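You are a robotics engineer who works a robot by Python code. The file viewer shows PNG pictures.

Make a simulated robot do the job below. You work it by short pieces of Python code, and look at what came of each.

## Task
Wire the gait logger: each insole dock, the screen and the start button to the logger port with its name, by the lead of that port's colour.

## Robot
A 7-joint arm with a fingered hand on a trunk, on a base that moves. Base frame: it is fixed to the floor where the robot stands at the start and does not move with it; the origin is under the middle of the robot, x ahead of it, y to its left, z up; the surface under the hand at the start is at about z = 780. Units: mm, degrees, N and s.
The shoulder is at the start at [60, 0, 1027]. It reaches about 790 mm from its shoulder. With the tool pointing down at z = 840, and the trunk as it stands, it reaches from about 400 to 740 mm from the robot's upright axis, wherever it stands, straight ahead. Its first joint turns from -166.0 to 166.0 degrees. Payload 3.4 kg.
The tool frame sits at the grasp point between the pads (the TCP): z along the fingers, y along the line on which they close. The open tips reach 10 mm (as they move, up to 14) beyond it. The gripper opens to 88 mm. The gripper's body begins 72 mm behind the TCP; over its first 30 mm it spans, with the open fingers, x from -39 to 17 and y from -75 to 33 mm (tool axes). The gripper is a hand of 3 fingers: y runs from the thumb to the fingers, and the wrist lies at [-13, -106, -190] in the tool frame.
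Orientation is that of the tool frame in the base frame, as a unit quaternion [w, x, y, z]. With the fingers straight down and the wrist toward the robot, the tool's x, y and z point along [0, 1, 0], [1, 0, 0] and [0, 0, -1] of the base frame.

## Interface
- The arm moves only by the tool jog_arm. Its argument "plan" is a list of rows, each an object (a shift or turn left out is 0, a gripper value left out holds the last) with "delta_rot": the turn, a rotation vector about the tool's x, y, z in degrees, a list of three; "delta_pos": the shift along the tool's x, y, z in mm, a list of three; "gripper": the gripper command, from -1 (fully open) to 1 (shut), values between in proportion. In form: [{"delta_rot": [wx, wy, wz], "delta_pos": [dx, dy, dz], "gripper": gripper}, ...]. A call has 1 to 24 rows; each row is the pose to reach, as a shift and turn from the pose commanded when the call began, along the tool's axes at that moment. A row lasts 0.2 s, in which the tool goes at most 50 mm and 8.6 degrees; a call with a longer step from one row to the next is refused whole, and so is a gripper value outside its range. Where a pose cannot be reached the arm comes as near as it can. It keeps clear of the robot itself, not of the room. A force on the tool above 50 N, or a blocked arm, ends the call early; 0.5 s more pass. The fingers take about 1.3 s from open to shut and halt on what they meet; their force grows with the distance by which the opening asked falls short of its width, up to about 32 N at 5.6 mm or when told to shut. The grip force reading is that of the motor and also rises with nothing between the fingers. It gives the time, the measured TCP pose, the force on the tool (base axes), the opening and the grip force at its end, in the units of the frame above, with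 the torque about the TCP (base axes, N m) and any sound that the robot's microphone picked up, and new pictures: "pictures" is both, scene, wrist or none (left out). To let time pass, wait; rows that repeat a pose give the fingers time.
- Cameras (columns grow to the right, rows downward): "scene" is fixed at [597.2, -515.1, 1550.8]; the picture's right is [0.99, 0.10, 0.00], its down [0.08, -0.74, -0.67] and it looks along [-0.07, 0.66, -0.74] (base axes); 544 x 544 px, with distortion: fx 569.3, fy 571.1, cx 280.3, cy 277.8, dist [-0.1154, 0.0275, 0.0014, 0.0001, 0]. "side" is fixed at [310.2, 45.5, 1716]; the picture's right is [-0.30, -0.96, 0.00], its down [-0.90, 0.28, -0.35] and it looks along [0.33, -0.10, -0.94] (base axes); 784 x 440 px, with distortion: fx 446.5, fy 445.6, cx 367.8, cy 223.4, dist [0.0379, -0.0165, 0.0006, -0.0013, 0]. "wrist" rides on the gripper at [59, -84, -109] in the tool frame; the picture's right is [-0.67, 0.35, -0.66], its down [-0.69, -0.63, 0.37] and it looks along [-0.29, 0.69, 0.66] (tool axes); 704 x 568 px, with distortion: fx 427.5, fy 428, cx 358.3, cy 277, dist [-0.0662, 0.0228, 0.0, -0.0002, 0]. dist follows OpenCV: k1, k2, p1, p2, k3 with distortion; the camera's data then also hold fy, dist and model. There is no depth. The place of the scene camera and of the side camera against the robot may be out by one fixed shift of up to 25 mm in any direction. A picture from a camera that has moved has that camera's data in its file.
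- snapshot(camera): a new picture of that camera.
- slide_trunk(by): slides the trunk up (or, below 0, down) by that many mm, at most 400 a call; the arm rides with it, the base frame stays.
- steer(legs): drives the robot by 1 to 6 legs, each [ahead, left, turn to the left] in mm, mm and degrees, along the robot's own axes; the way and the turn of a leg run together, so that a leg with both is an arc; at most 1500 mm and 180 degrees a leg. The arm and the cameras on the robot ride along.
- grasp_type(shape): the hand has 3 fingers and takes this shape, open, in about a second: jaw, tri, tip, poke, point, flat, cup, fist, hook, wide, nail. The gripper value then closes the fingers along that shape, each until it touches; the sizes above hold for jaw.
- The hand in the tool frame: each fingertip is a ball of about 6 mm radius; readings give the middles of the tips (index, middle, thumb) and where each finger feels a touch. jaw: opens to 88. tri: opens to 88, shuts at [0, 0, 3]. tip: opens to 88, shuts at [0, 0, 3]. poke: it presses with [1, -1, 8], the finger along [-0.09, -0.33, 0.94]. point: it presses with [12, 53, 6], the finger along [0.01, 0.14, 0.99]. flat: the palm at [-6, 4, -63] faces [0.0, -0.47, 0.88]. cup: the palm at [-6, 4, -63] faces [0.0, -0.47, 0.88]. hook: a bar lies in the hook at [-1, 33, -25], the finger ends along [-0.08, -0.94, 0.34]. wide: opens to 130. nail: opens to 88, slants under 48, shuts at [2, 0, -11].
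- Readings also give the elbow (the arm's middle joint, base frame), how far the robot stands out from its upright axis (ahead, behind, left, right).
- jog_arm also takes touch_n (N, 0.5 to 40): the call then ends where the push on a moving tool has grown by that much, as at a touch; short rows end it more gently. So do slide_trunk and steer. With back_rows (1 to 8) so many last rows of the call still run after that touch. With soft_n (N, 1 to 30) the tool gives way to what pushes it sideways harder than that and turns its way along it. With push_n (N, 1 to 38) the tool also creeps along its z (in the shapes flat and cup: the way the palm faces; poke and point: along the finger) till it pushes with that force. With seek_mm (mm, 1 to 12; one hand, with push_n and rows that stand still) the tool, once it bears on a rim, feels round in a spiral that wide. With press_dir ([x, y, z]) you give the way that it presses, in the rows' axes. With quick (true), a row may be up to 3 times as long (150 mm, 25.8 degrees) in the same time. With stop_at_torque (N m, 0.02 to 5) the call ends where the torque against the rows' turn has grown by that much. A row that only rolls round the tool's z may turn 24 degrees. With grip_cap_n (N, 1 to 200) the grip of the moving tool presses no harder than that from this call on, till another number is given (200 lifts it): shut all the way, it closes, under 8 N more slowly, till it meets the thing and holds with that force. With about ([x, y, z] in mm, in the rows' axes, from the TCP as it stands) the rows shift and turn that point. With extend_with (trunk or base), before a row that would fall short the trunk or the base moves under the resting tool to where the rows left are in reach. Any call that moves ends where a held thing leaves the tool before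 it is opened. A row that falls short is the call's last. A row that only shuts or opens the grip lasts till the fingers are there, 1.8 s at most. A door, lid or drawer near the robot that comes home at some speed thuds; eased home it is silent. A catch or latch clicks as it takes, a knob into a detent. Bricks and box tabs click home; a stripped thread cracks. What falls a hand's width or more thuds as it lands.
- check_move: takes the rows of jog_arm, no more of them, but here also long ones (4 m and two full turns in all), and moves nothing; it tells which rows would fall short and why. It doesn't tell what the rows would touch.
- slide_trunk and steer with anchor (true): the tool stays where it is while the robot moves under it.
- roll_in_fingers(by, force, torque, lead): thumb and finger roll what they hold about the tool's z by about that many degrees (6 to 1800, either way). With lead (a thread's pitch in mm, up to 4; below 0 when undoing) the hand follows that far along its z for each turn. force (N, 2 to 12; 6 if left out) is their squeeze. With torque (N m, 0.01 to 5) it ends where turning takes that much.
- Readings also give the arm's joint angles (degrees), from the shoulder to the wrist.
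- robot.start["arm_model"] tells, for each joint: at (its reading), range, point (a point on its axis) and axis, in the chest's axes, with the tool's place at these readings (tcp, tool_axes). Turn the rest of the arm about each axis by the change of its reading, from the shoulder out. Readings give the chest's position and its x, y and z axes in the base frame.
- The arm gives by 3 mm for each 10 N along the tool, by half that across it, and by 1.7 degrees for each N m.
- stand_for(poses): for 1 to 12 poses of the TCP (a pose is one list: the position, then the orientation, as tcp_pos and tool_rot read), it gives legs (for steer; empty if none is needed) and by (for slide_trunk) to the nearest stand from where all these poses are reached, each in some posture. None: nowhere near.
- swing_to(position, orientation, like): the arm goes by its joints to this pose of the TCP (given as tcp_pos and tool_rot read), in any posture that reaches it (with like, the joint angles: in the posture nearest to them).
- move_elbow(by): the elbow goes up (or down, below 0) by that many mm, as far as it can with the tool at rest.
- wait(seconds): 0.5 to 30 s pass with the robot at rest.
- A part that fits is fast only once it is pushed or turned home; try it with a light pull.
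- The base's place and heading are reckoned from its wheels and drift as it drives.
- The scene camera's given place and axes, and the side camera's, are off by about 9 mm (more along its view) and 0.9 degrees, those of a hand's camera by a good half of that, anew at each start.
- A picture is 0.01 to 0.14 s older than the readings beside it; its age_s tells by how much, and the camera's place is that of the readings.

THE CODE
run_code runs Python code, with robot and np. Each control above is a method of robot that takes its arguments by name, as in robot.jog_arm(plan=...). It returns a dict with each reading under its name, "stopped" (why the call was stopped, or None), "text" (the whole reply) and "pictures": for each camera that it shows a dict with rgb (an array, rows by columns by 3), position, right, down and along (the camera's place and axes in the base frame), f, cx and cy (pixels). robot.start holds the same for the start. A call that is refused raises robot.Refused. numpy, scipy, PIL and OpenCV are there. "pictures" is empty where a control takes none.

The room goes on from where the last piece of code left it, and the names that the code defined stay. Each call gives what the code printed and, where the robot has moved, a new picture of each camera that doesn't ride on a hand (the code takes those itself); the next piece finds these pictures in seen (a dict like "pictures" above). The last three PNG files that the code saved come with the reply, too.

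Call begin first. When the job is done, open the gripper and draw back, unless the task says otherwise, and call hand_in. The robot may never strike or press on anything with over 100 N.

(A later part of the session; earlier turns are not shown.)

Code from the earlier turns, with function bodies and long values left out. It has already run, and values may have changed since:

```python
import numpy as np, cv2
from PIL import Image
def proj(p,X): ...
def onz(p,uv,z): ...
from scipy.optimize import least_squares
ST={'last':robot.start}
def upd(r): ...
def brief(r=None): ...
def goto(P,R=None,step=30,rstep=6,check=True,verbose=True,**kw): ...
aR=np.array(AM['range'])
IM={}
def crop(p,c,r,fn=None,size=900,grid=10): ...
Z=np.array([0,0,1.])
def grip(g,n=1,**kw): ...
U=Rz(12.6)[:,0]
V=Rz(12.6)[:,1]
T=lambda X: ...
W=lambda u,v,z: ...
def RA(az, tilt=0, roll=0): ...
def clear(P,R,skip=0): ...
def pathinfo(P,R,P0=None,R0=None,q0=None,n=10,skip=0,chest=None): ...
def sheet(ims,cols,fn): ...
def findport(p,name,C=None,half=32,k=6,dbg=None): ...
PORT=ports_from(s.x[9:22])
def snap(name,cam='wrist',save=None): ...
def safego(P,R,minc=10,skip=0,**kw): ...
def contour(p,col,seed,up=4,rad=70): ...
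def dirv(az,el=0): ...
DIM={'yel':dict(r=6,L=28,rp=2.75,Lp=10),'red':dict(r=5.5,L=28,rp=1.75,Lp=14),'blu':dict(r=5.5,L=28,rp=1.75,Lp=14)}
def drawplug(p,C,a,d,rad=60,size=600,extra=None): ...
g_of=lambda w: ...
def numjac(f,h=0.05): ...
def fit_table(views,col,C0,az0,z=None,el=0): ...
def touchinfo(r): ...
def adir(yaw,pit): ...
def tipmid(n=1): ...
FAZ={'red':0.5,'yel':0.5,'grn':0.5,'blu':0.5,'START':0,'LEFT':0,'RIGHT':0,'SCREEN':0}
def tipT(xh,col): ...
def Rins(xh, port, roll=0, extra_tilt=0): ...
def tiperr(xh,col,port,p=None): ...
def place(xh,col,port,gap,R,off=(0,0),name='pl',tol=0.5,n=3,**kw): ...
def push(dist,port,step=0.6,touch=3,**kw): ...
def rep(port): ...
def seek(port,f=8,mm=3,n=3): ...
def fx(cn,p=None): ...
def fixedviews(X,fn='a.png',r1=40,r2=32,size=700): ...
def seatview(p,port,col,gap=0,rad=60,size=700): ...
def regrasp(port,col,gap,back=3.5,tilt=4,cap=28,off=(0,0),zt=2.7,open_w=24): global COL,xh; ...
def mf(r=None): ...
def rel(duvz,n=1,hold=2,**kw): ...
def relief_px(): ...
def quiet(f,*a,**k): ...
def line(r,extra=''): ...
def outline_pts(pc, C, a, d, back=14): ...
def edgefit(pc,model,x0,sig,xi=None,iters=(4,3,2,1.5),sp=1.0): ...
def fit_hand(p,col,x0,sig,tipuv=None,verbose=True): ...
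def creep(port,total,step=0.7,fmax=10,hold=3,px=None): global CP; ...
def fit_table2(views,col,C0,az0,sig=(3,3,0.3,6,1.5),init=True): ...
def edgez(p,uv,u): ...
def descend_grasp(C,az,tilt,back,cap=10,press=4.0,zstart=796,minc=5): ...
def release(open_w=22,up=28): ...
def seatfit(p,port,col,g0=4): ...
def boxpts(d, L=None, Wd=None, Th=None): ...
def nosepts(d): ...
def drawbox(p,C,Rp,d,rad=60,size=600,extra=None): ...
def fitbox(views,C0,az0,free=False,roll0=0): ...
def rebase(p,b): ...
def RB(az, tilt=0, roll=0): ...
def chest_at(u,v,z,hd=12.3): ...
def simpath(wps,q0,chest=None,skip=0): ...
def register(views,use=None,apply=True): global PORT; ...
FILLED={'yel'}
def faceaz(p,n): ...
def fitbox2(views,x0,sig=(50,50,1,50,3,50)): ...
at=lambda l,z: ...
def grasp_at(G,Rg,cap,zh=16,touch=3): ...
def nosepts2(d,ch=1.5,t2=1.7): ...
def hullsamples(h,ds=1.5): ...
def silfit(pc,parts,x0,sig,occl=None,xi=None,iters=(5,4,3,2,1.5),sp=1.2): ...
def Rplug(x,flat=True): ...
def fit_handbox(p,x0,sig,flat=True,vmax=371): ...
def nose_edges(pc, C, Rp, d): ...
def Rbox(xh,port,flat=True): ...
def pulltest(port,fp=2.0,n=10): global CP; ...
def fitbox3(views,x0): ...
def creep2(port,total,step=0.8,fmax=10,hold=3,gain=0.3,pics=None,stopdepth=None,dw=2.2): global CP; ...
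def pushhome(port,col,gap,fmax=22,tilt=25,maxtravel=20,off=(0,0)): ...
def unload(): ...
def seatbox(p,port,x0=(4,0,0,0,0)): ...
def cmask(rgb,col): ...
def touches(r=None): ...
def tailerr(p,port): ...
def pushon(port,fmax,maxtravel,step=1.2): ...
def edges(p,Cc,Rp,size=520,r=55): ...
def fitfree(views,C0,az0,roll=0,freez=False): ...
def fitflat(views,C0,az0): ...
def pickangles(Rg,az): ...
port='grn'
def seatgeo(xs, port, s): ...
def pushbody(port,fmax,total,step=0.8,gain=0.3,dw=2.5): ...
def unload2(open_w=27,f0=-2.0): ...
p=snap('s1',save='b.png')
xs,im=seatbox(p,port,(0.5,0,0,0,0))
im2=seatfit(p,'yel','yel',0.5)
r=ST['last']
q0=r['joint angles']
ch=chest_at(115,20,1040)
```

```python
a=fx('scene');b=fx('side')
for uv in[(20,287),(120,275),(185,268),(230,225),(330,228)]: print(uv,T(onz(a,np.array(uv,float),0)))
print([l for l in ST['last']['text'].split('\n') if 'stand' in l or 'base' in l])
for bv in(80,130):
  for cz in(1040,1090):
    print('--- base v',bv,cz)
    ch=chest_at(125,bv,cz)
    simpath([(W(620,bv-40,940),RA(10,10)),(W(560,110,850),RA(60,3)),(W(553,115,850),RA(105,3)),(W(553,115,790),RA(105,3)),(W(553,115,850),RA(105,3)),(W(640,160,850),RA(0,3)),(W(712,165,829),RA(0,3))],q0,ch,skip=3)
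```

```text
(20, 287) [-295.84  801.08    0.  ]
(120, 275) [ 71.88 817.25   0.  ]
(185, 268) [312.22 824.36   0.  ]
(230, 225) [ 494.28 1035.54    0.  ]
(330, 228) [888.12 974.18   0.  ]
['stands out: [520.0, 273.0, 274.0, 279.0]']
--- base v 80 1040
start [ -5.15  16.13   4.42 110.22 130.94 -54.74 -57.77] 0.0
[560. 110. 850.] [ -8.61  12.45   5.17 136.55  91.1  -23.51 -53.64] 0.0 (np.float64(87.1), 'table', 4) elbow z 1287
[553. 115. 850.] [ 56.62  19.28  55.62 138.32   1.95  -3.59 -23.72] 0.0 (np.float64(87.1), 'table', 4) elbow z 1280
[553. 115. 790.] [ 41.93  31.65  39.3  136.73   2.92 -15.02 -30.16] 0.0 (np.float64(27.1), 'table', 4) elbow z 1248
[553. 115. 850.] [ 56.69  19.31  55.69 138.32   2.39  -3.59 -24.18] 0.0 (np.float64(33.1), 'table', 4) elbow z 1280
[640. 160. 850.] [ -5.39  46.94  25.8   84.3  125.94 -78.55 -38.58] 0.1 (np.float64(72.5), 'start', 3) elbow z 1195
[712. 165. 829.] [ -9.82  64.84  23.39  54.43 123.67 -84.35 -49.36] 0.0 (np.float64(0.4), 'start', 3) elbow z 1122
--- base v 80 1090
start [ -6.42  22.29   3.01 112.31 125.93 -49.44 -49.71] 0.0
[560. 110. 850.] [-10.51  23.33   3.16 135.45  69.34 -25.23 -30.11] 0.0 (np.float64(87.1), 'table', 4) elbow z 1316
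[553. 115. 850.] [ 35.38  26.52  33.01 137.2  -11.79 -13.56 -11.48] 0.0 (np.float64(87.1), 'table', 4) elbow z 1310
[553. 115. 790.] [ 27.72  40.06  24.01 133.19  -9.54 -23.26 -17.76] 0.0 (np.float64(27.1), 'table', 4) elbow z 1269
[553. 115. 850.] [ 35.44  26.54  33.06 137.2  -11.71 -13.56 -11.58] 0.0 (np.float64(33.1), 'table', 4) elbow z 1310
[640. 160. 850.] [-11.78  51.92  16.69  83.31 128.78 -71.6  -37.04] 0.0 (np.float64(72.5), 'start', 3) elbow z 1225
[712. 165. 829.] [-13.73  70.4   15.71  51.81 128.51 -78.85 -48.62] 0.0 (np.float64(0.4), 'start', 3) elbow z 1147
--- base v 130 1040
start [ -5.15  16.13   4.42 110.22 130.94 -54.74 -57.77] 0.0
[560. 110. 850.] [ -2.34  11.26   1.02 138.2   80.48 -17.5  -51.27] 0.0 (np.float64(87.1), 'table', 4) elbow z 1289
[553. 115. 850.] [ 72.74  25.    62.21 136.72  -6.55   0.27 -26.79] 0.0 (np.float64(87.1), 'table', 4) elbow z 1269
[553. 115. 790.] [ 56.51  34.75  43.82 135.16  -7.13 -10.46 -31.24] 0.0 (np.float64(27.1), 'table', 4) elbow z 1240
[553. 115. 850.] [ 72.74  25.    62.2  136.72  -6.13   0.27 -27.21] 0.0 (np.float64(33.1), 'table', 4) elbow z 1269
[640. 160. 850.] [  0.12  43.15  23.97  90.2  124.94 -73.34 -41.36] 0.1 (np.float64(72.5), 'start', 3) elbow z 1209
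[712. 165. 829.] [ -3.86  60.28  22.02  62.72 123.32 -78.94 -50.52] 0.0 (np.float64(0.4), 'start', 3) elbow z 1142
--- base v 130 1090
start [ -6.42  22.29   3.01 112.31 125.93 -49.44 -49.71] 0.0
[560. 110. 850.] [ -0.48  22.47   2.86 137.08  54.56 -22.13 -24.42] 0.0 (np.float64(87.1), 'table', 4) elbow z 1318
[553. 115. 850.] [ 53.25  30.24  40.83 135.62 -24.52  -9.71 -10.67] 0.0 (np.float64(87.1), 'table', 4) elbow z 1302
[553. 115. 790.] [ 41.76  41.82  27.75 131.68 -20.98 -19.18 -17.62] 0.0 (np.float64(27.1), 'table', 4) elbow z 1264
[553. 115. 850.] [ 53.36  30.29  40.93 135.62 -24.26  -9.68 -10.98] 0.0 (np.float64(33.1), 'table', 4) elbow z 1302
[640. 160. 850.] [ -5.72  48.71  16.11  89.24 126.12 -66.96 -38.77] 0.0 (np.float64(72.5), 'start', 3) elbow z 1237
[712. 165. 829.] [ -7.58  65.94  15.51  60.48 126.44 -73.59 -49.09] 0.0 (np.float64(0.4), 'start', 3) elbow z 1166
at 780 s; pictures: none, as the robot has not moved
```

```python
safego(W(580,-220,930),RA(15,15),verbose=False)
r=upd(robot.steer(legs=[[3,258,0]]));print(r['stopped'],T(np.array(r['chest position'])),np.degrees(np.arctan2(r['chest axes'][0][1],r['chest axes'][0][0])))
r=upd(robot.slide_trunk(by=55));print(T(np.array(r['chest position'])),T(np.array(r['tcp_pos'])))
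vs=[]
for P,R in [(W(630,40,870),RA(35,20)),(W(640,110,860),RA(50,22)),(W(640,150,850),RA(30,25)),(W(630,-20,860),RA(25,25)),(W(610,70,880),RA(45,30))]:
    r=safego(P,R,verbose=False);vs.append(snap('r'))
brief()
tr=register(vs,use=['START','LEFT','red'],apply=False);Image.fromarray(vs[2]['rgb']).save('b.png')
for p in vs:
    for n in('START','LEFT','red'):
        f=findport(p,n)
        if f is not None: print(n,T(f['X']-PORT[n]),f['off'],round(f['A']))
```

```text
None [ 124.44   78.14 1025.8 ] 12.439315171319459
[ 125.21   77.45 1078.4 ] [583.79  34.99 985.8 ]
t 792.2 tcp [579.1, 202.1, 878.7] F [0.3, 0.6, 0.2] T [-0.03, 0.0, -0.01] w 28.0 ff 0.0 q [11.9, 20.7, 10.9, 136.9, 23.3, -25.2, 26.2]  
shift [ 0.93 -2.49  0.05] turn -0.02 obs ['LEFT', 'red', 'START', 'START', 'LEFT', 'LEFT', 'red', 'START', 'LEFT'] res [ 0.1  0.1  0.1 -0.   0.1  0.  -0.  -0.1  0.   0.  -0.   0.  -0.2  0.1 -0.   0.  -0.1 -0.1]
LEFT [ 0.   -0.93  2.3 ] [0.15 0.44] 1087
red [0.   0.45 2.12] [0.28 0.25] 1252
START [-0.   -1.91  1.38] [-0.08  0.22] 1101
LEFT [ 0.   -7.07 -0.59] [7.91 3.51] 885
START [-0.   -2.06  0.9 ] [0.04 0.48] 1084
LEFT [ 0.   -1.13  0.9 ] [0.45 0.34] 1115
red [ 0.   -3.25  0.41] [3.89 0.63] 1202
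LEFT [ 0.   -3.12  1.43] [-0.25  0.7 ] 1071
red [-0.   -2.56  1.35] [0.26 0.3 ] 1195
START [ 0.   -2.84  0.69] [-0.16  0.31] 1124
LEFT [-0.   -2.31  0.49] [0.11 0.3 ] 1109
red [ 0.   -1.93  0.35] [2.1  2.77] 1004
at 792 s; pictures: scene, side, b.png
```

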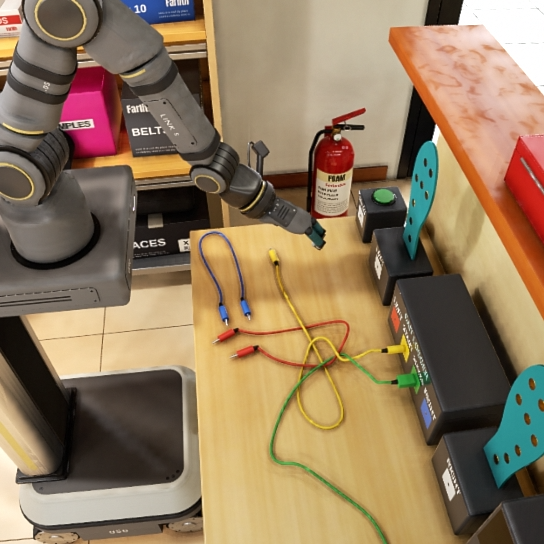

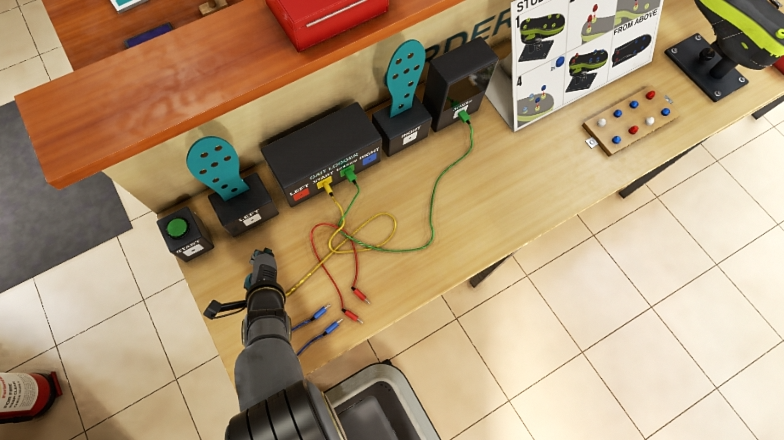

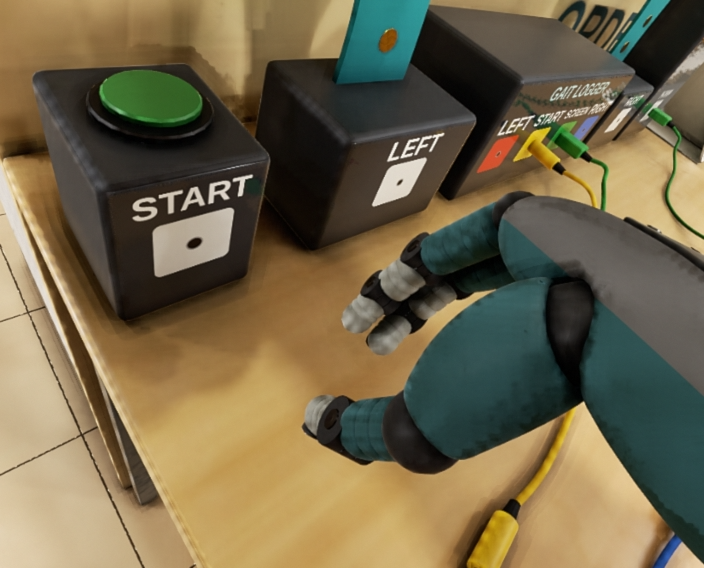

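```python
tr=register(vs,use=['START','LEFT','red'],apply=True)
a=fx('scene');b=fx('side')
Cy=onz(a,np.array([273.5,255.5]),786);print(T(Cy))
safego(W(560,90,850),RA(80,8),verbose=False);p1=snap('v1');brief()
safego(np.r_[Cy[:2],830]-dirv(100)*20,RA(100,3),verbose=False);p2=snap('v2');brief()
C,az,ims=fit_table2([p1,p2],'yel',Cy,100);sheet([cv2.resize(i,(600,600)) for i in ims],2,'a.png');print(T(C),az)
```

```text
shift [ 0.93 -2.49  0.05] turn -0.02 obs ['LEFT', 'red', 'START', 'START', 'LEFT', 'LEFT', 'red', 'START', 'LEFT'] res [ 0.1  0.1  0.1 -0.   0.1  0.  -0.  -0.1  0.   0.  -0.   0.  -0.2  0.1 -0.   0.  -0.1 -0.1]
[554.9  109.87 786.  ]
t 794.3 tcp [524.8, 209.9, 849.8] F [0.4, 0.8, 0.0] T [0.02, -0.01, 0.02] w 28.0 ff 0.1 q [10.0, 19.4, 8.5, 139.3, 2.6, -16.1, 6.9]  
t 795.6 tcp [525.8, 211.0, 830.9] F [-0.8, 0.8, 0.0] T [-0.01, 0.01, -0.03] w 28.0 ff 0.1 q [23.7, 25.8, 17.9, 135.8, -24.1, -16.3, 6.6]  
   [552.76 110.87 786.19] [98.89 -0.58] n 60 med 0.25
   [552.22 112.16 786.17] [99.16 -0.22] n 60 med 0.03
[552.49 111.51 786.18] 99.02688062430035
at 796 s; pictures: scene, side, a.png
```

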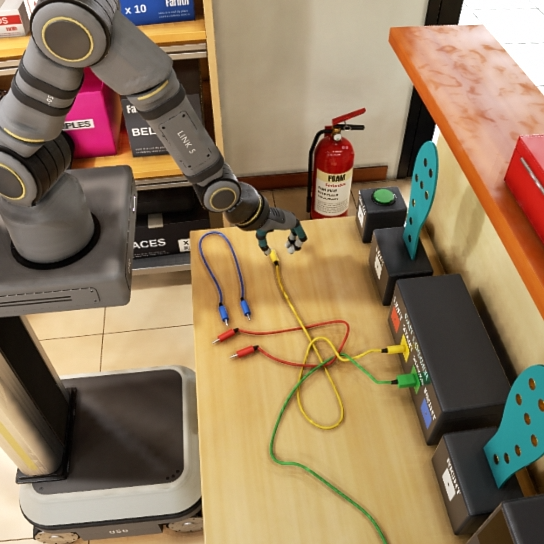

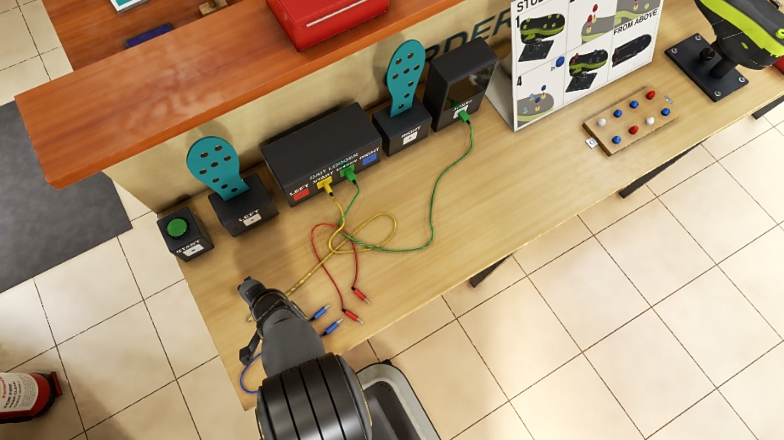

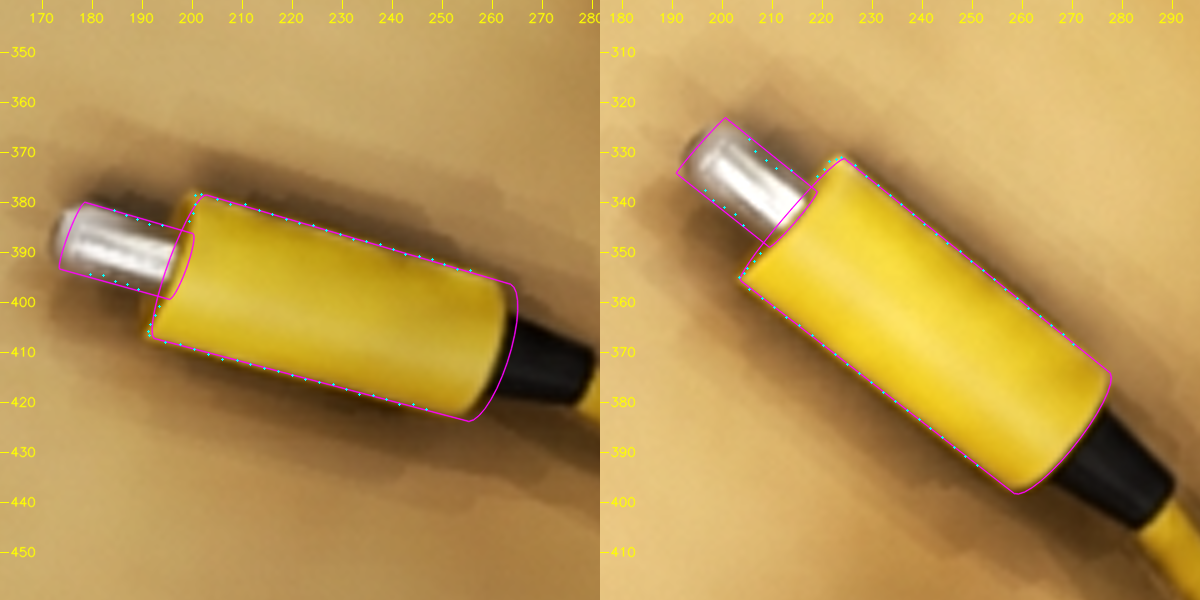

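```python
COL='yel';C=W(552.3,112.1,786.2)
def press_to(fz=3.5,n=8):
    for i in range(n):
        if mf()[2]>fz and i>0:break
        r=quiet(rel,(0,0,-0.5),n=1,hold=3)
    print('z %.1f'%ST['last']['tcp_pos'][2],'F',mf());touchinfo(ST['last'])
def pick_round(C,az,tilt=2,back=2.5,cap=10,roll=0,Rf=None,fz=3.5):
    Rf=Rf or RA
    a=dirv(az);Rg=Rf(az,tilt,roll);G=C-a*back
    c=clear(np.r_[G[:2],790],Rg,skip=3);print('clear',c)
    if c[0]<5: raise RuntimeError('clearance')
    goto(np.r_[G[:2],815],Rg,verbose=False);goto(np.r_[G[:2],797],Rg,verbose=False)
    p=snap('g');e=p['tcp']-G;e[2]=0;print('xy err',T(e))
    if np.linalg.norm(e)>1.0: upd(robot.jog_arm(plan=[dict(delta_pos=(Rg.T@(-0.7*e)).tolist())]*2))
    r=upd(robot.jog_arm(plan=[dict(delta_pos=(Rg.T@(-Z*0.7*i)).tolist()) for i in range(1,17)],touch_n=2.5));print('z',r['tcp_pos'][2],bool(r['stopped']))
    press_to(fz)
    r=grip(1,grip_cap_n=cap);touchinfo(r);return r
r=pick_round(C,az)
p0=snap('h0');xh,im0=fit_hand(p0,COL,[2.7,tipmid(),4.0,0,2],[3,.35,1.5,1.5,4])
rel((0,0,8),n=4,hold=1);rel((0,-3,22),n=4,hold=1)
p=snap('h1');xh,im=fit_hand(p,COL,[2.7,tipmid(),4.0,0,2],[3,.35,1.5,1.5,4]);sheet([cv2.resize(i,(700,700)) for i in(im0,im)],2,'a.png')
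```

```text
clear (np.float64(27.4), 'table', 4)
xy err [-0.14 -0.13  0.  ]
z 790.4 True
z 790.1 F [-0.24  0.54  3.94]
    touch: [[7.4, 20.8, 9.9], [-11.8, 18.1, 8.5], -]
grip 1 w 13.5 ff 0.0 [[4.0, 13.3, 3.4], [-9.4, 12.6, 3.6], [0.6, -12.4, 1.8]] F [1.7, 0.8, 5.2] 
    touch: [[7.5, 14.5, 10.0], -, -]
centre [3.51 0.31 5.65] yaw,pitch [2.36 0.21] tip [26.24  1.25  5.74] n 32 med 0.27
[0 0 8] tcp [553.45 110.12 796.9 ] F [ 0.13 -0.34  0.5 ] T [ 0.    0.   -0.02] w 6.9 
    touch: [[4.4, 4.6, 4.0], [-10.2, 5.3, 4.1], [0.1, -6.9, 2.9]]
[ 0 -3 22] tcp [553.73 107.7  818.7 ] F [ 0.23 -1.28 -1.  ] T [ 0.   -0.03  0.  ] w 6.8 
    touch: [[4.9, 4.5, 4.2], [-8.7, 5.1, 4.0], [0.1, -6.3, 2.9]]
centre [ 1.02 -1.09  4.02] yaw,pitch [0.22 3.19] tip [23.73 -1.    5.28] n 38 med 0.31
at 807 s; pictures: scene, side, a.png
```

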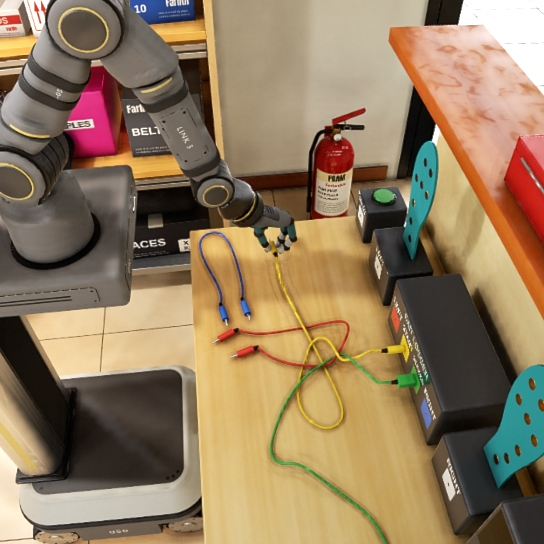

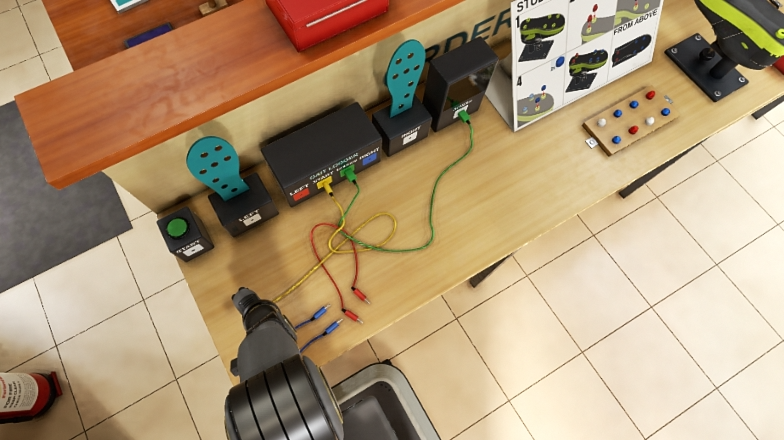

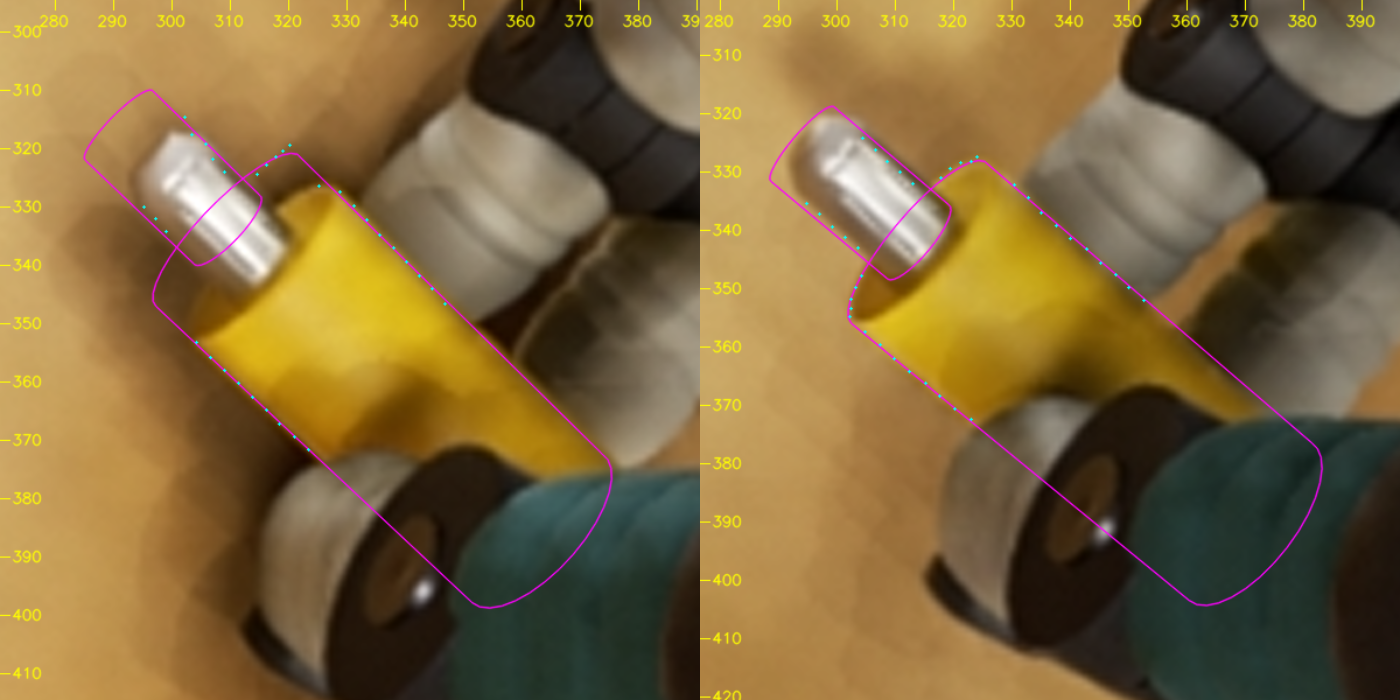

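```python
port='START'
for P,R in [(W(575,125,840),RA(70,3)),(W(615,150,840),RA(30,3))]:
    r=safego(P,R,verbose=False,step=10,rstep=4);print(T(np.array(r['tcp_pos'])),mf(r),r['gripper_width'],r['joint angles'])
R=Rins(xh,port)
print(pathinfo(PORT[port]-U*50-R@tipT(xh,COL),R))
p=place(xh,COL,port,50,R,n=1,step=10,rstep=4);brief()
tm=[];ps=[]
for i in range(3):
    p=snap('h3');tm.append(tipmid());ps.append(p);t=touches();print(t,tipmid())
    if i<2: quiet(rel,(4,0,0),n=2,hold=2)
xs=[fit_hand(p,COL,[1.0,np.mean(tm),4.0,0,3],[3,.2,1.5,1.2,4]) for p in ps]
xh=np.mean([x for x,_ in xs],0);sheet([cv2.resize(i,(550,550)) for _,i in xs],3,'a.png');Image.fromarray(p['rgb']).save('b.png')
```

```text
[574.06 124.37 839.5 ] [ 0.56  0.69 -0.9 ] 5.2 [-28.3, 24.8, -16.0, 133.4, 50.2, -15.2, -16.4]
[616.21 149.78 839.6 ] [-0.2   0.04 -0.2 ] 5.1 [-35.2, 37.8, -13.7, 108.4, 131.0, -38.6, -53.8]
(array([-30.02,  54.76,  -9.84,  78.22, 149.64, -63.71, -48.83]), np.float64(0.0), (np.float64(38.6), 'table', 1))
  tip off (u,v,z) [-1.91  0.42  0.6 ] rot off 0.5
t 814.2 tcp [603.3, 299.8, 830.2] F [-0.5, -0.5, 0.3] T [0.01, 0.02, 0.0] w 5.9 ff 9.2 q [-27.8, 54.4, -6.7, 78.3, 146.9, -64.8, -48.0]  
[[5.2, 5.0, 4.0], [-9.2, 4.6, 4.4], [0.4, -7.2, 2.9]] -0.7599999999999996
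[[5.6, 4.5, 4.8], [-8.3, 5.0, 3.7], [-0.3, -7.0, 2.9]] -0.7599999999999996
[[5.0, 5.3, 3.3], [-8.5, 3.8, 2.9], [1.6, -6.4, 2.2]] -0.1619999999999997
centre [ 0.81 -0.53  5.12] yaw,pitch [0.32 1.86] tip [23.55 -0.4   5.86] n 39 med 0.29
centre [ 0.79 -0.54  5.24] yaw,pitch [0.34 1.15] tip [23.54 -0.41  5.7 ] n 39 med 0.25
centre [ 1.36 -0.54  4.97] yaw,pitch [ 1.1  -0.19] tip [24.11 -0.1   4.89] n 36 med 0.25
at 816 s; pictures: scene, side, a.png, b.png
```

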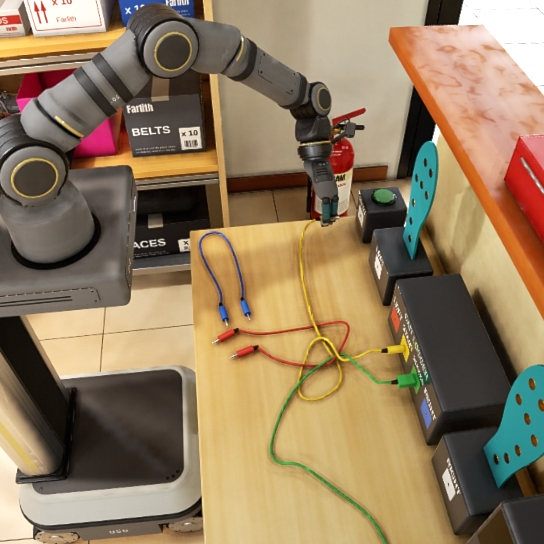

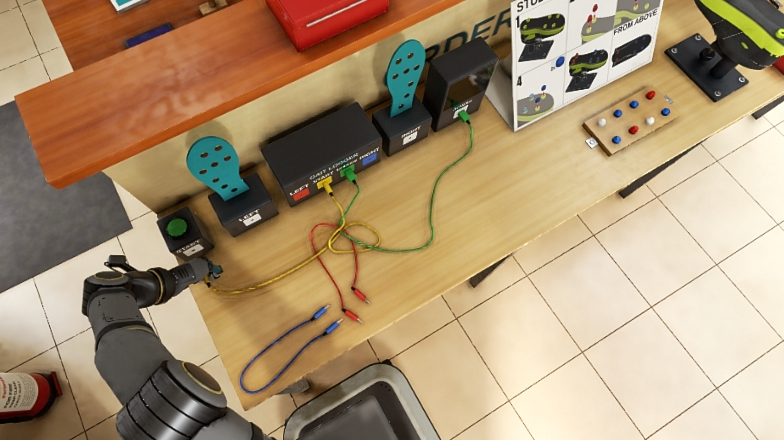

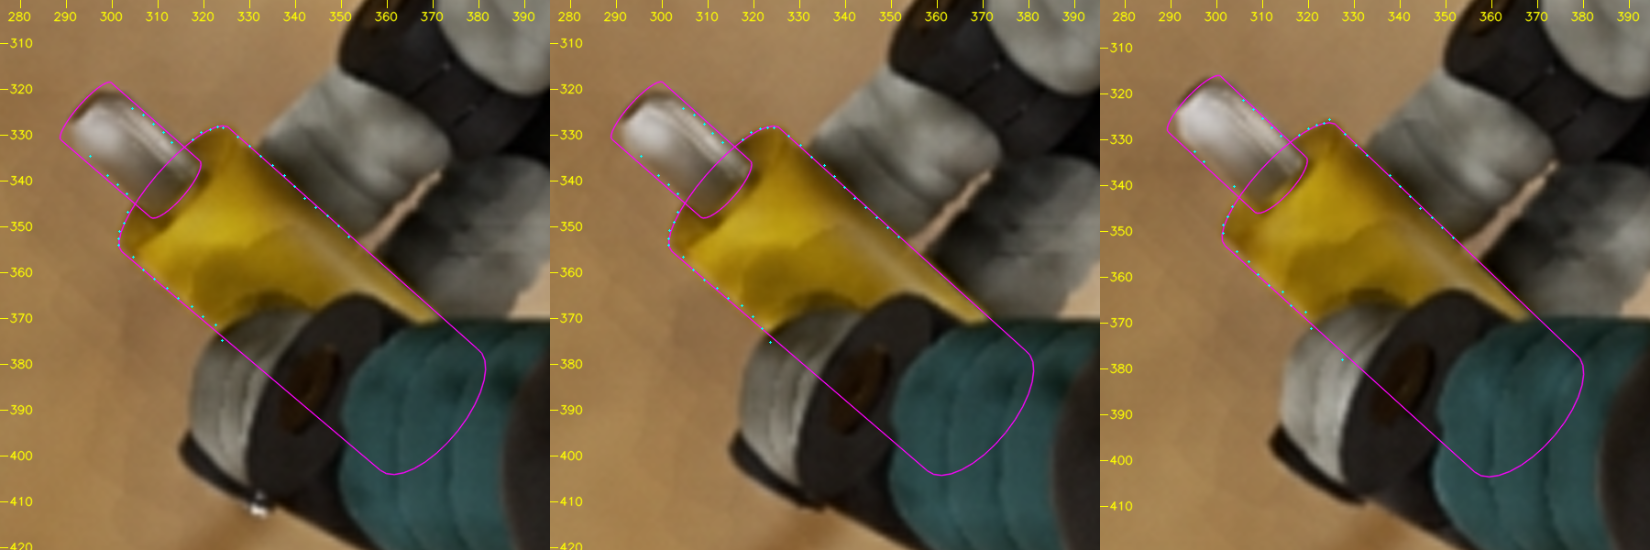

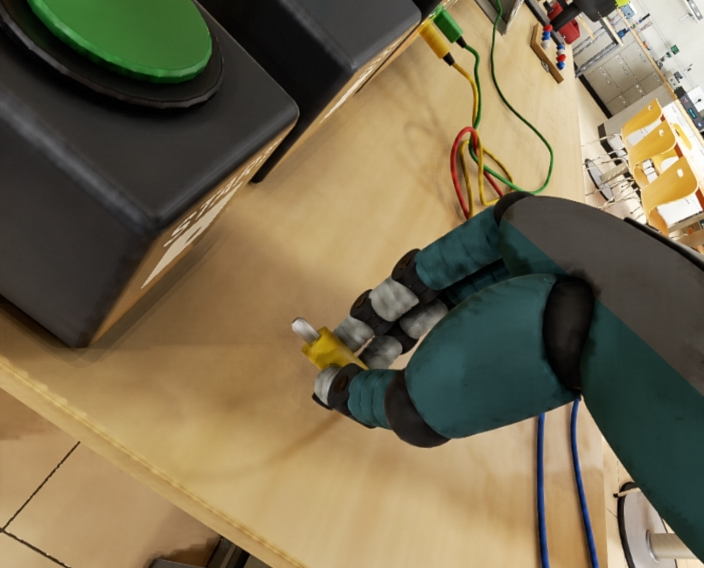

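```python
R=Rins(xh,port)
p=place(xh,COL,port,22,R,n=1,step=8,rstep=4)
p=snap('h4');tm.append(tipmid());x,im=fit_hand(p,COL,[1.0,np.mean(tm),4.5,0,1.5],[3,.2,1.5,1.0,2]);print(ST['last']['gripper_width'])
xh=x;R=Rins(xh,port);Image.fromarray(im).save('b.png')
if abs(x[2]-5)<1.5:
    p=place(xh,COL,port,2.5,R,n=4,tol=0.5,step=4)
    r=creep2(port,9.6,step=0.8,fmax=7)
    fixedviews(PORT[port]-U*15,r1=28,r2=24)
```

```text
tip off (u,v,z) [-2.28 -0.49 -0.43] rot off 0.3
centre [ 1.83 -0.47  4.12] yaw,pitch [0.53 0.94] tip [24.58 -0.26  4.49] n 36 med 0.34
6.5
  tip off (u,v,z) [ 0.46 -0.06 -0.22] rot off 0.3
tip [-1.03 -0.03 -0.94] F [-0.03 -0.23 -0.08] w 6.5 [ 0.   -0.03  0.01] 
tip [ 0.75  0.59 -0.74] F [-0.28 -0.16 -0.31] w 6.2 [ 0.01 -0.04 -0.03] 
tip [ 0.61 -0.92  0.36] F [-0.99 -0.02 -0.35] w 6.2 [-0.01  0.01  0.  ] 
tip [ 1.88 -0.28  0.46] F [-1.71  0.3  -0.37] w 6.7 [-0.01  0.02  0.04] 
tip [2.48 0.1  0.06] F [-2.3   0.01  0.07] w 6.7 [0.02 0.03 0.01] 
tip [ 3.16 -0.04 -0.83] F [-2.82 -0.35 -0.04] w 6.1 [ 0.02 -0.    0.03] 
tip [3.81 0.16 0.01] F [-3.99  0.22  0.13] w 6.1 [-0.    0.04  0.01] 
tip [ 4.14 -0.12  0.16] F [-4.29  0.38  0.19] w 6.1 [ 0.04 -0.03  0.04] 
tip [ 2.85  0.07 -1.64] F [-5.39 -0.13  0.52] w 6.1 [0.01 0.05 0.03] 
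tip [ 4.5  -0.82 -0.94] F [-6.24  0.2   0.41] w 6.1 [-0.02  0.04  0.01] 
tip [ 5.1  -0.43 -0.53] F [-7.35 -0.2   0.22] w 6.1 [-0.    0.03  0.  ]
at 829 s; pictures: scene, side, b.png, a.png
```

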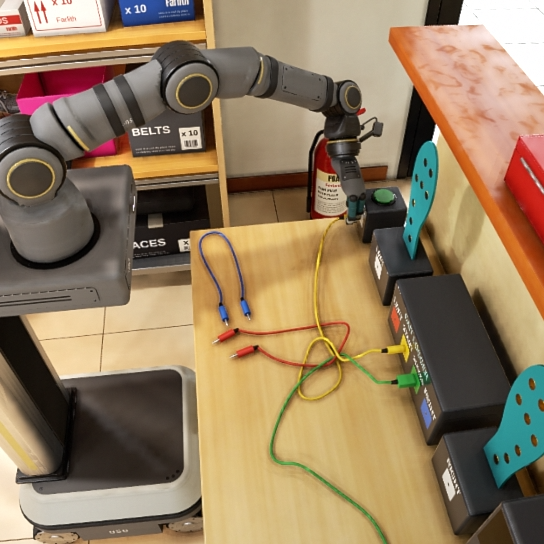

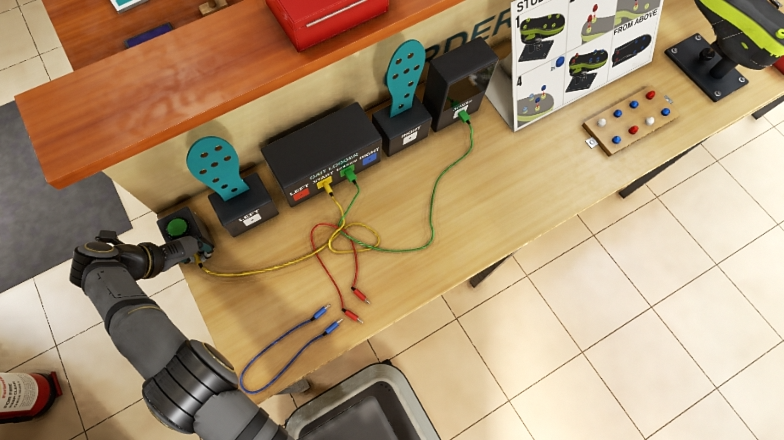

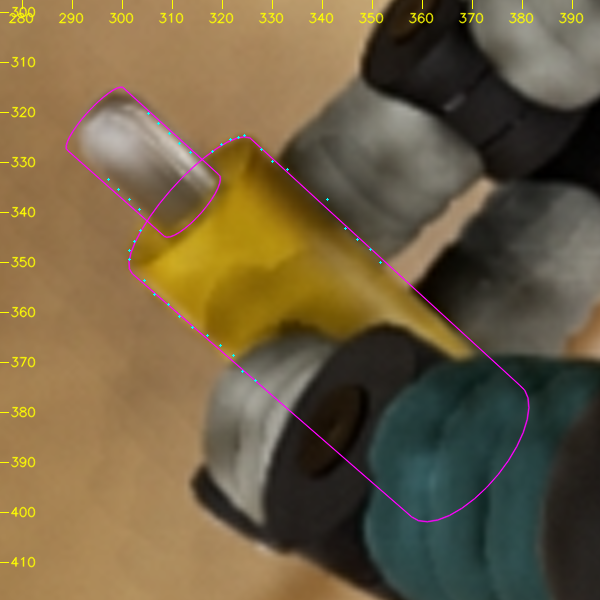

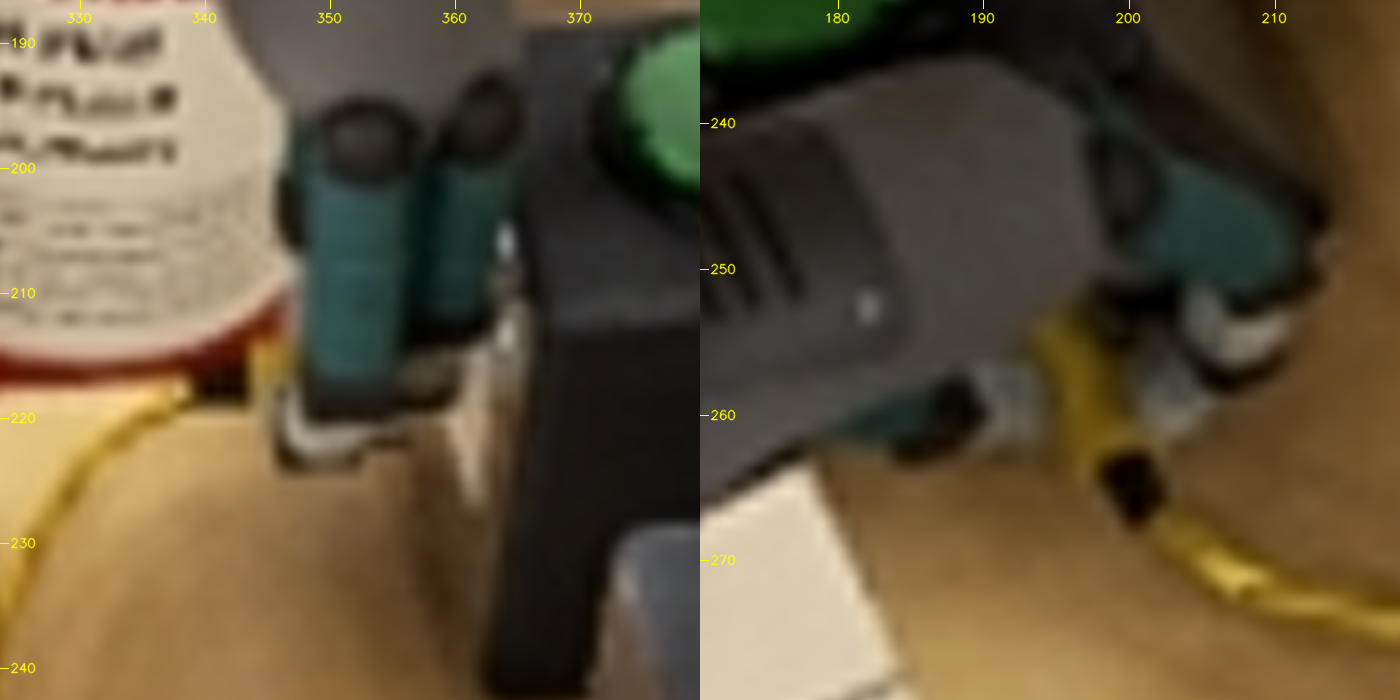

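```python
ok=pulltest(port,2.0);print(ok)
if ok:
    release(22)
    safego(PORT[port]-U*47+Z*37,RA(FAZ[port],25),verbose=False,minc=2)
    p=snap('s1',save='b.png');im=seatfit(p,port,COL,4.5);Image.fromarray(im).save('a.png')
```

```text
tip [ 4.36 -0.52 -0.98] F [-3.05  0.2   0.27] w 6.1  
tip [3.83 0.68 0.27] F [ 0.08  0.94 -0.56] w 6.2  
tip [ 3.05 -0.47  0.27] F [ 2.34  1.5  -0.19] w 6.2  
True
grip 0.5 w 19.3 ff 0.1 [[6.7, 17.0, 4.0], [-10.0, 16.7, 2.5], [-0.4, -17.9, 3.2]] F [-0.3, -0.4, 0.1] 
[-4  0 28] tcp [703.61 161.19 859.3 ] F [0.65 0.16 0.6 ] T [-0.   -0.01  0.03] w 19.3 
START gap 4.9 [ 0.34  0.16 -4.11 -6.45] med 0.45
at 837 s; pictures: scene, side, b.png, a.png
```

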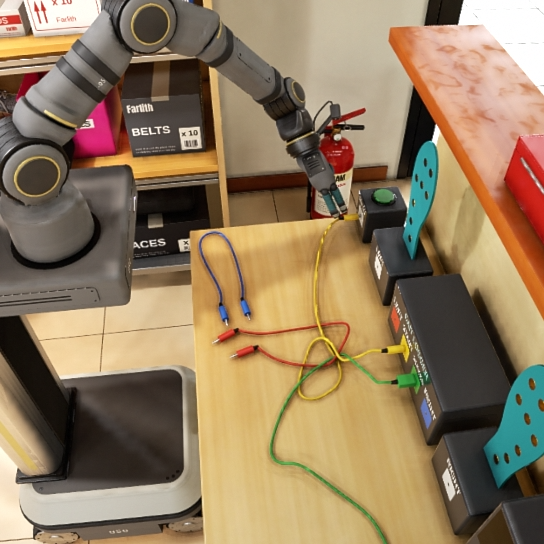

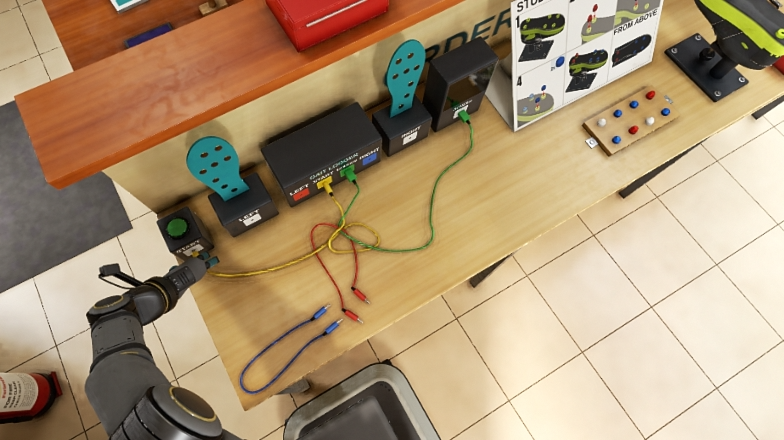

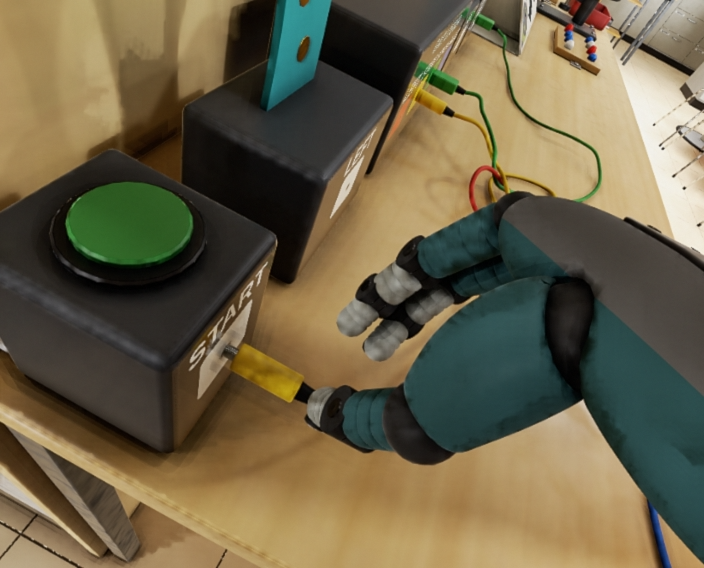

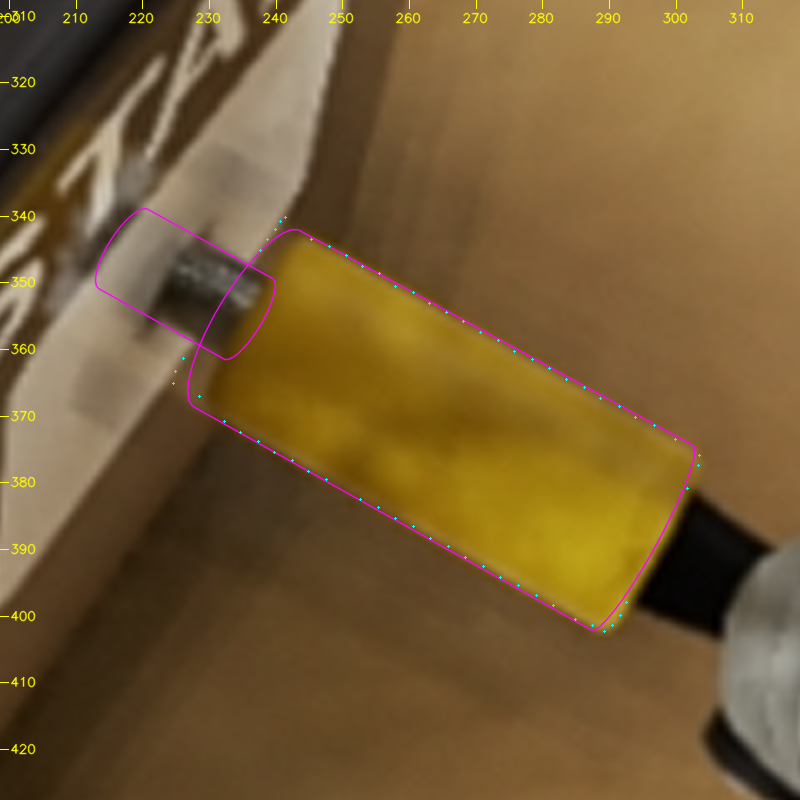

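```python
def seat2(views,port,col,g0=4,size=520,show=True):
    d=DIM[col];n=dirv(FAZ[port])
    def geo(x):
        a=dirv(FAZ[port]+x[3],x[4]);return PORT[port]+V*x[1]+Z*x[2]-a*(x[0]+d['L']/2),a
    data=[]
    for p in views:
        def model(x):
            C,a=geo(x);d2=dict(d);d2['Lp']=3;X,N=outline_pts(p,C,a,d2,back=26);X2,N2=outline_pts(p,C,-a,d2,back=1.1);return np.vstack([X,X2]),np.vstack([N,N2])
        x,pts,e=edgefit(p,model,[g0,0,0,0,0],[5,0.7,0.7,4,4],iters=(5,4,3,2))
        C,a=geo(x);data.append((p,proj(p,C+a*d['L']/2),proj(p,C-a*d['L']/2),pts))
    def f(x):
        C,a=geo(x);nu=x[5:].reshape(-1,3);o=[]
        for (p,uf,ur,_),k in zip(data,nu): o+=list((proj(p,C+k+a*d['L']/2)-uf)/0.5)+list((proj(p,C+k-a*d['L']/2)-ur)/0.5)
        return np.r_[o,nu.ravel()/0.45,x[1:3]/0.5,x[3:5]/8]
    s=least_squares(f,np.r_[g0,np.zeros(4+3*len(views))]);x=s.x
    print(port,'gap %.1f'%x[0],'mouth',x[1:3],'yaw %.1f pitch %.1f'%(x[3],x[4]),'cost %.1f'%s.cost)
    C,a=geo(x);return x[:5],[drawplug(p,C+k,a,d,extra=pts,size=size) for (p,_,_,pts),k in zip(data,x[5:].reshape(-1,3))]
pA=IM['s1']
safego(PORT[port]-U*60+Z*25-V*5,RA(55,25),verbose=False,minc=3);pB=snap('s2')
xs,ims=seat2([pA,pB],port,COL,5);sheet(ims,2,'a.png')
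```

```text
START gap 5.8 mouth [ 0.12 -0.53] yaw -2.3 pitch -3.7 cost 4.0
at 840 s; pictures: scene, side, a.png
```

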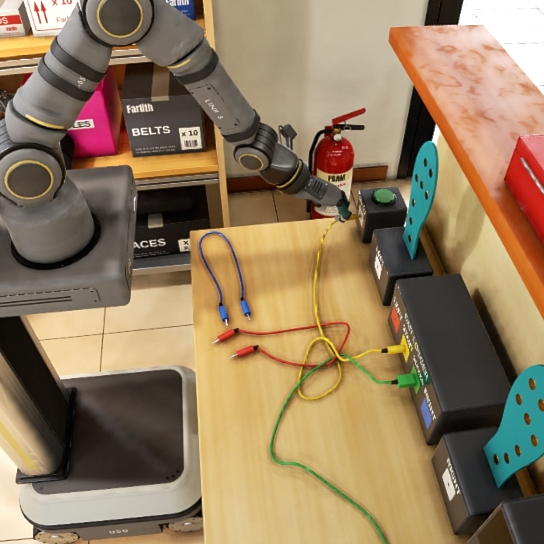

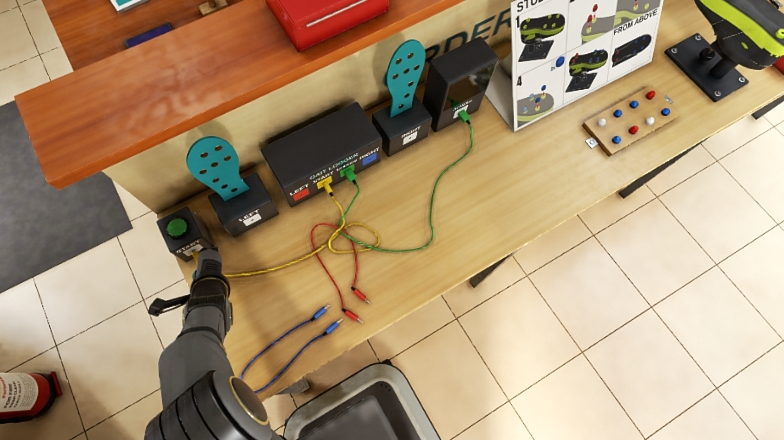

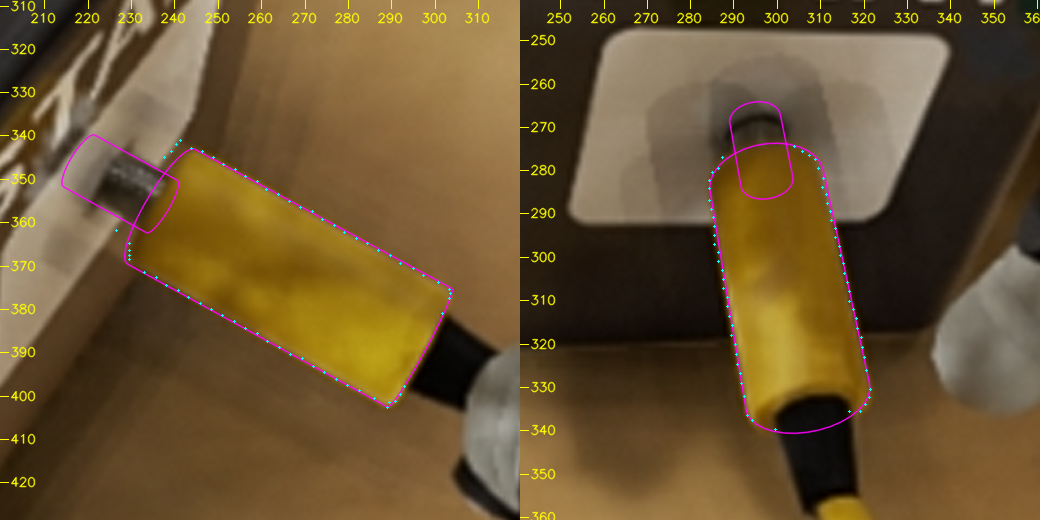

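```python
def closeup(cap):
    r=grip(1,grip_cap_n=cap)
    for i in range(3):
        if r['finger_force']>0.7*cap and sum(t is not None for t in touches(r))>=2:break
        r=grip(1,n=3)
    touchinfo(r);return r
def pinchbody(port,xs,cap,s=20,tilt=25,open_w=22,zc=2.6):
    Bc=seatgeo(xs,port,s);Rt=RA(FAZ[port],tilt);P=Bc-Rt@np.array([0.4,0,zc])
    if ST['last']['shape']!='tip':
        safego(P+Z*48-U*14,Rt,verbose=False,minc=3)
        upd(robot.grasp_type(shape='tip'))
    grip(g_of(open_w),n=2,grip_cap_n=cap)
    goto(P+Z*20,Rt,verbose=False);goto(P,Rt,step=5,verbose=False)
    e=np.mean([snap('ph')['tcp']-P,np.array(ST['last']['tcp_pos'])-P],0);print('off',T(e))
    if np.linalg.norm(T(e)[1:])>0.8: upd(robot.jog_arm(plan=[dict(delta_pos=(Rt.T@(-0.7*e)).tolist())]*2))
    closeup(cap)
    d=T(Bc-PORT[port]-dirv(FAZ[port])*((Bc-PORT[port])@dirv(FAZ[port])))
    rel((0,-d[1],-d[2]),n=3,hold=2)
    p=snap('k9');return p
p=pinchbody(port,xs,12)
crop(p,(325,360),75,'b.png',size=500,grid=0)
pushbody(port,15,13)
```

```text
grip 0.5 w 22.2 ff 0.0 [[-0.1, 16.7, 2.3], [-7.6, -3.1, -40.2], [0.0, -16.3, 2.8]] F [0.4, 0.8, -0.2] 
off [ 0.57 -0.37  0.89]
grip 1 w 8.1 ff 12.1 [[2.3, 9.2, 2.5], [-7.5, -2.5, -45.1], [1.5, -8.0, 2.1]] F [-2.1, -1.7, -0.2] 
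    touch: [[2.0, 6.2, 3.9], -, [0.4, -5.1, 3.1]]
[ 0.   -1.16 -1.12] tcp [702.02 163.7  829.  ] F [-0.6  -0.56  3.3 ] T [-0.03 -0.04 -0.01] w 4.9 
    touch: [[-0.4, 1.9, 5.8], -, [0.1, -2.0, 4.8]]
[-28.42   0.59   3.3 ] F [-2.05 -0.09  3.2 ] 4.5 
[-28.28   0.98   4.92] F [-3.11  0.32  2.85] 4.5 
[-27.3   -0.03   3.93] F [-3.38  0.14  3.66] 4.5 
[-26.86   0.71   4.66] F [-3.6  -0.01  3.53] 4.5 
[-25.53   0.24   5.38] F [-2.56  0.16  2.56] 4.5 
[-25.08   0.47   5.37] F [-3.34 -0.54  3.01] 4.5 
[-24.     0.52   5.46] F [-2.77  0.22  2.35] 4.5 
[-22.07   0.24   6.33] F [-1.78  0.07  2.43] 2.2 
    touch: [[0.3, 3.3, 4.6], -, [-2.0, -1.0, 4.8]]
at 859 s; pictures: scene, side, b.png, a.png
```

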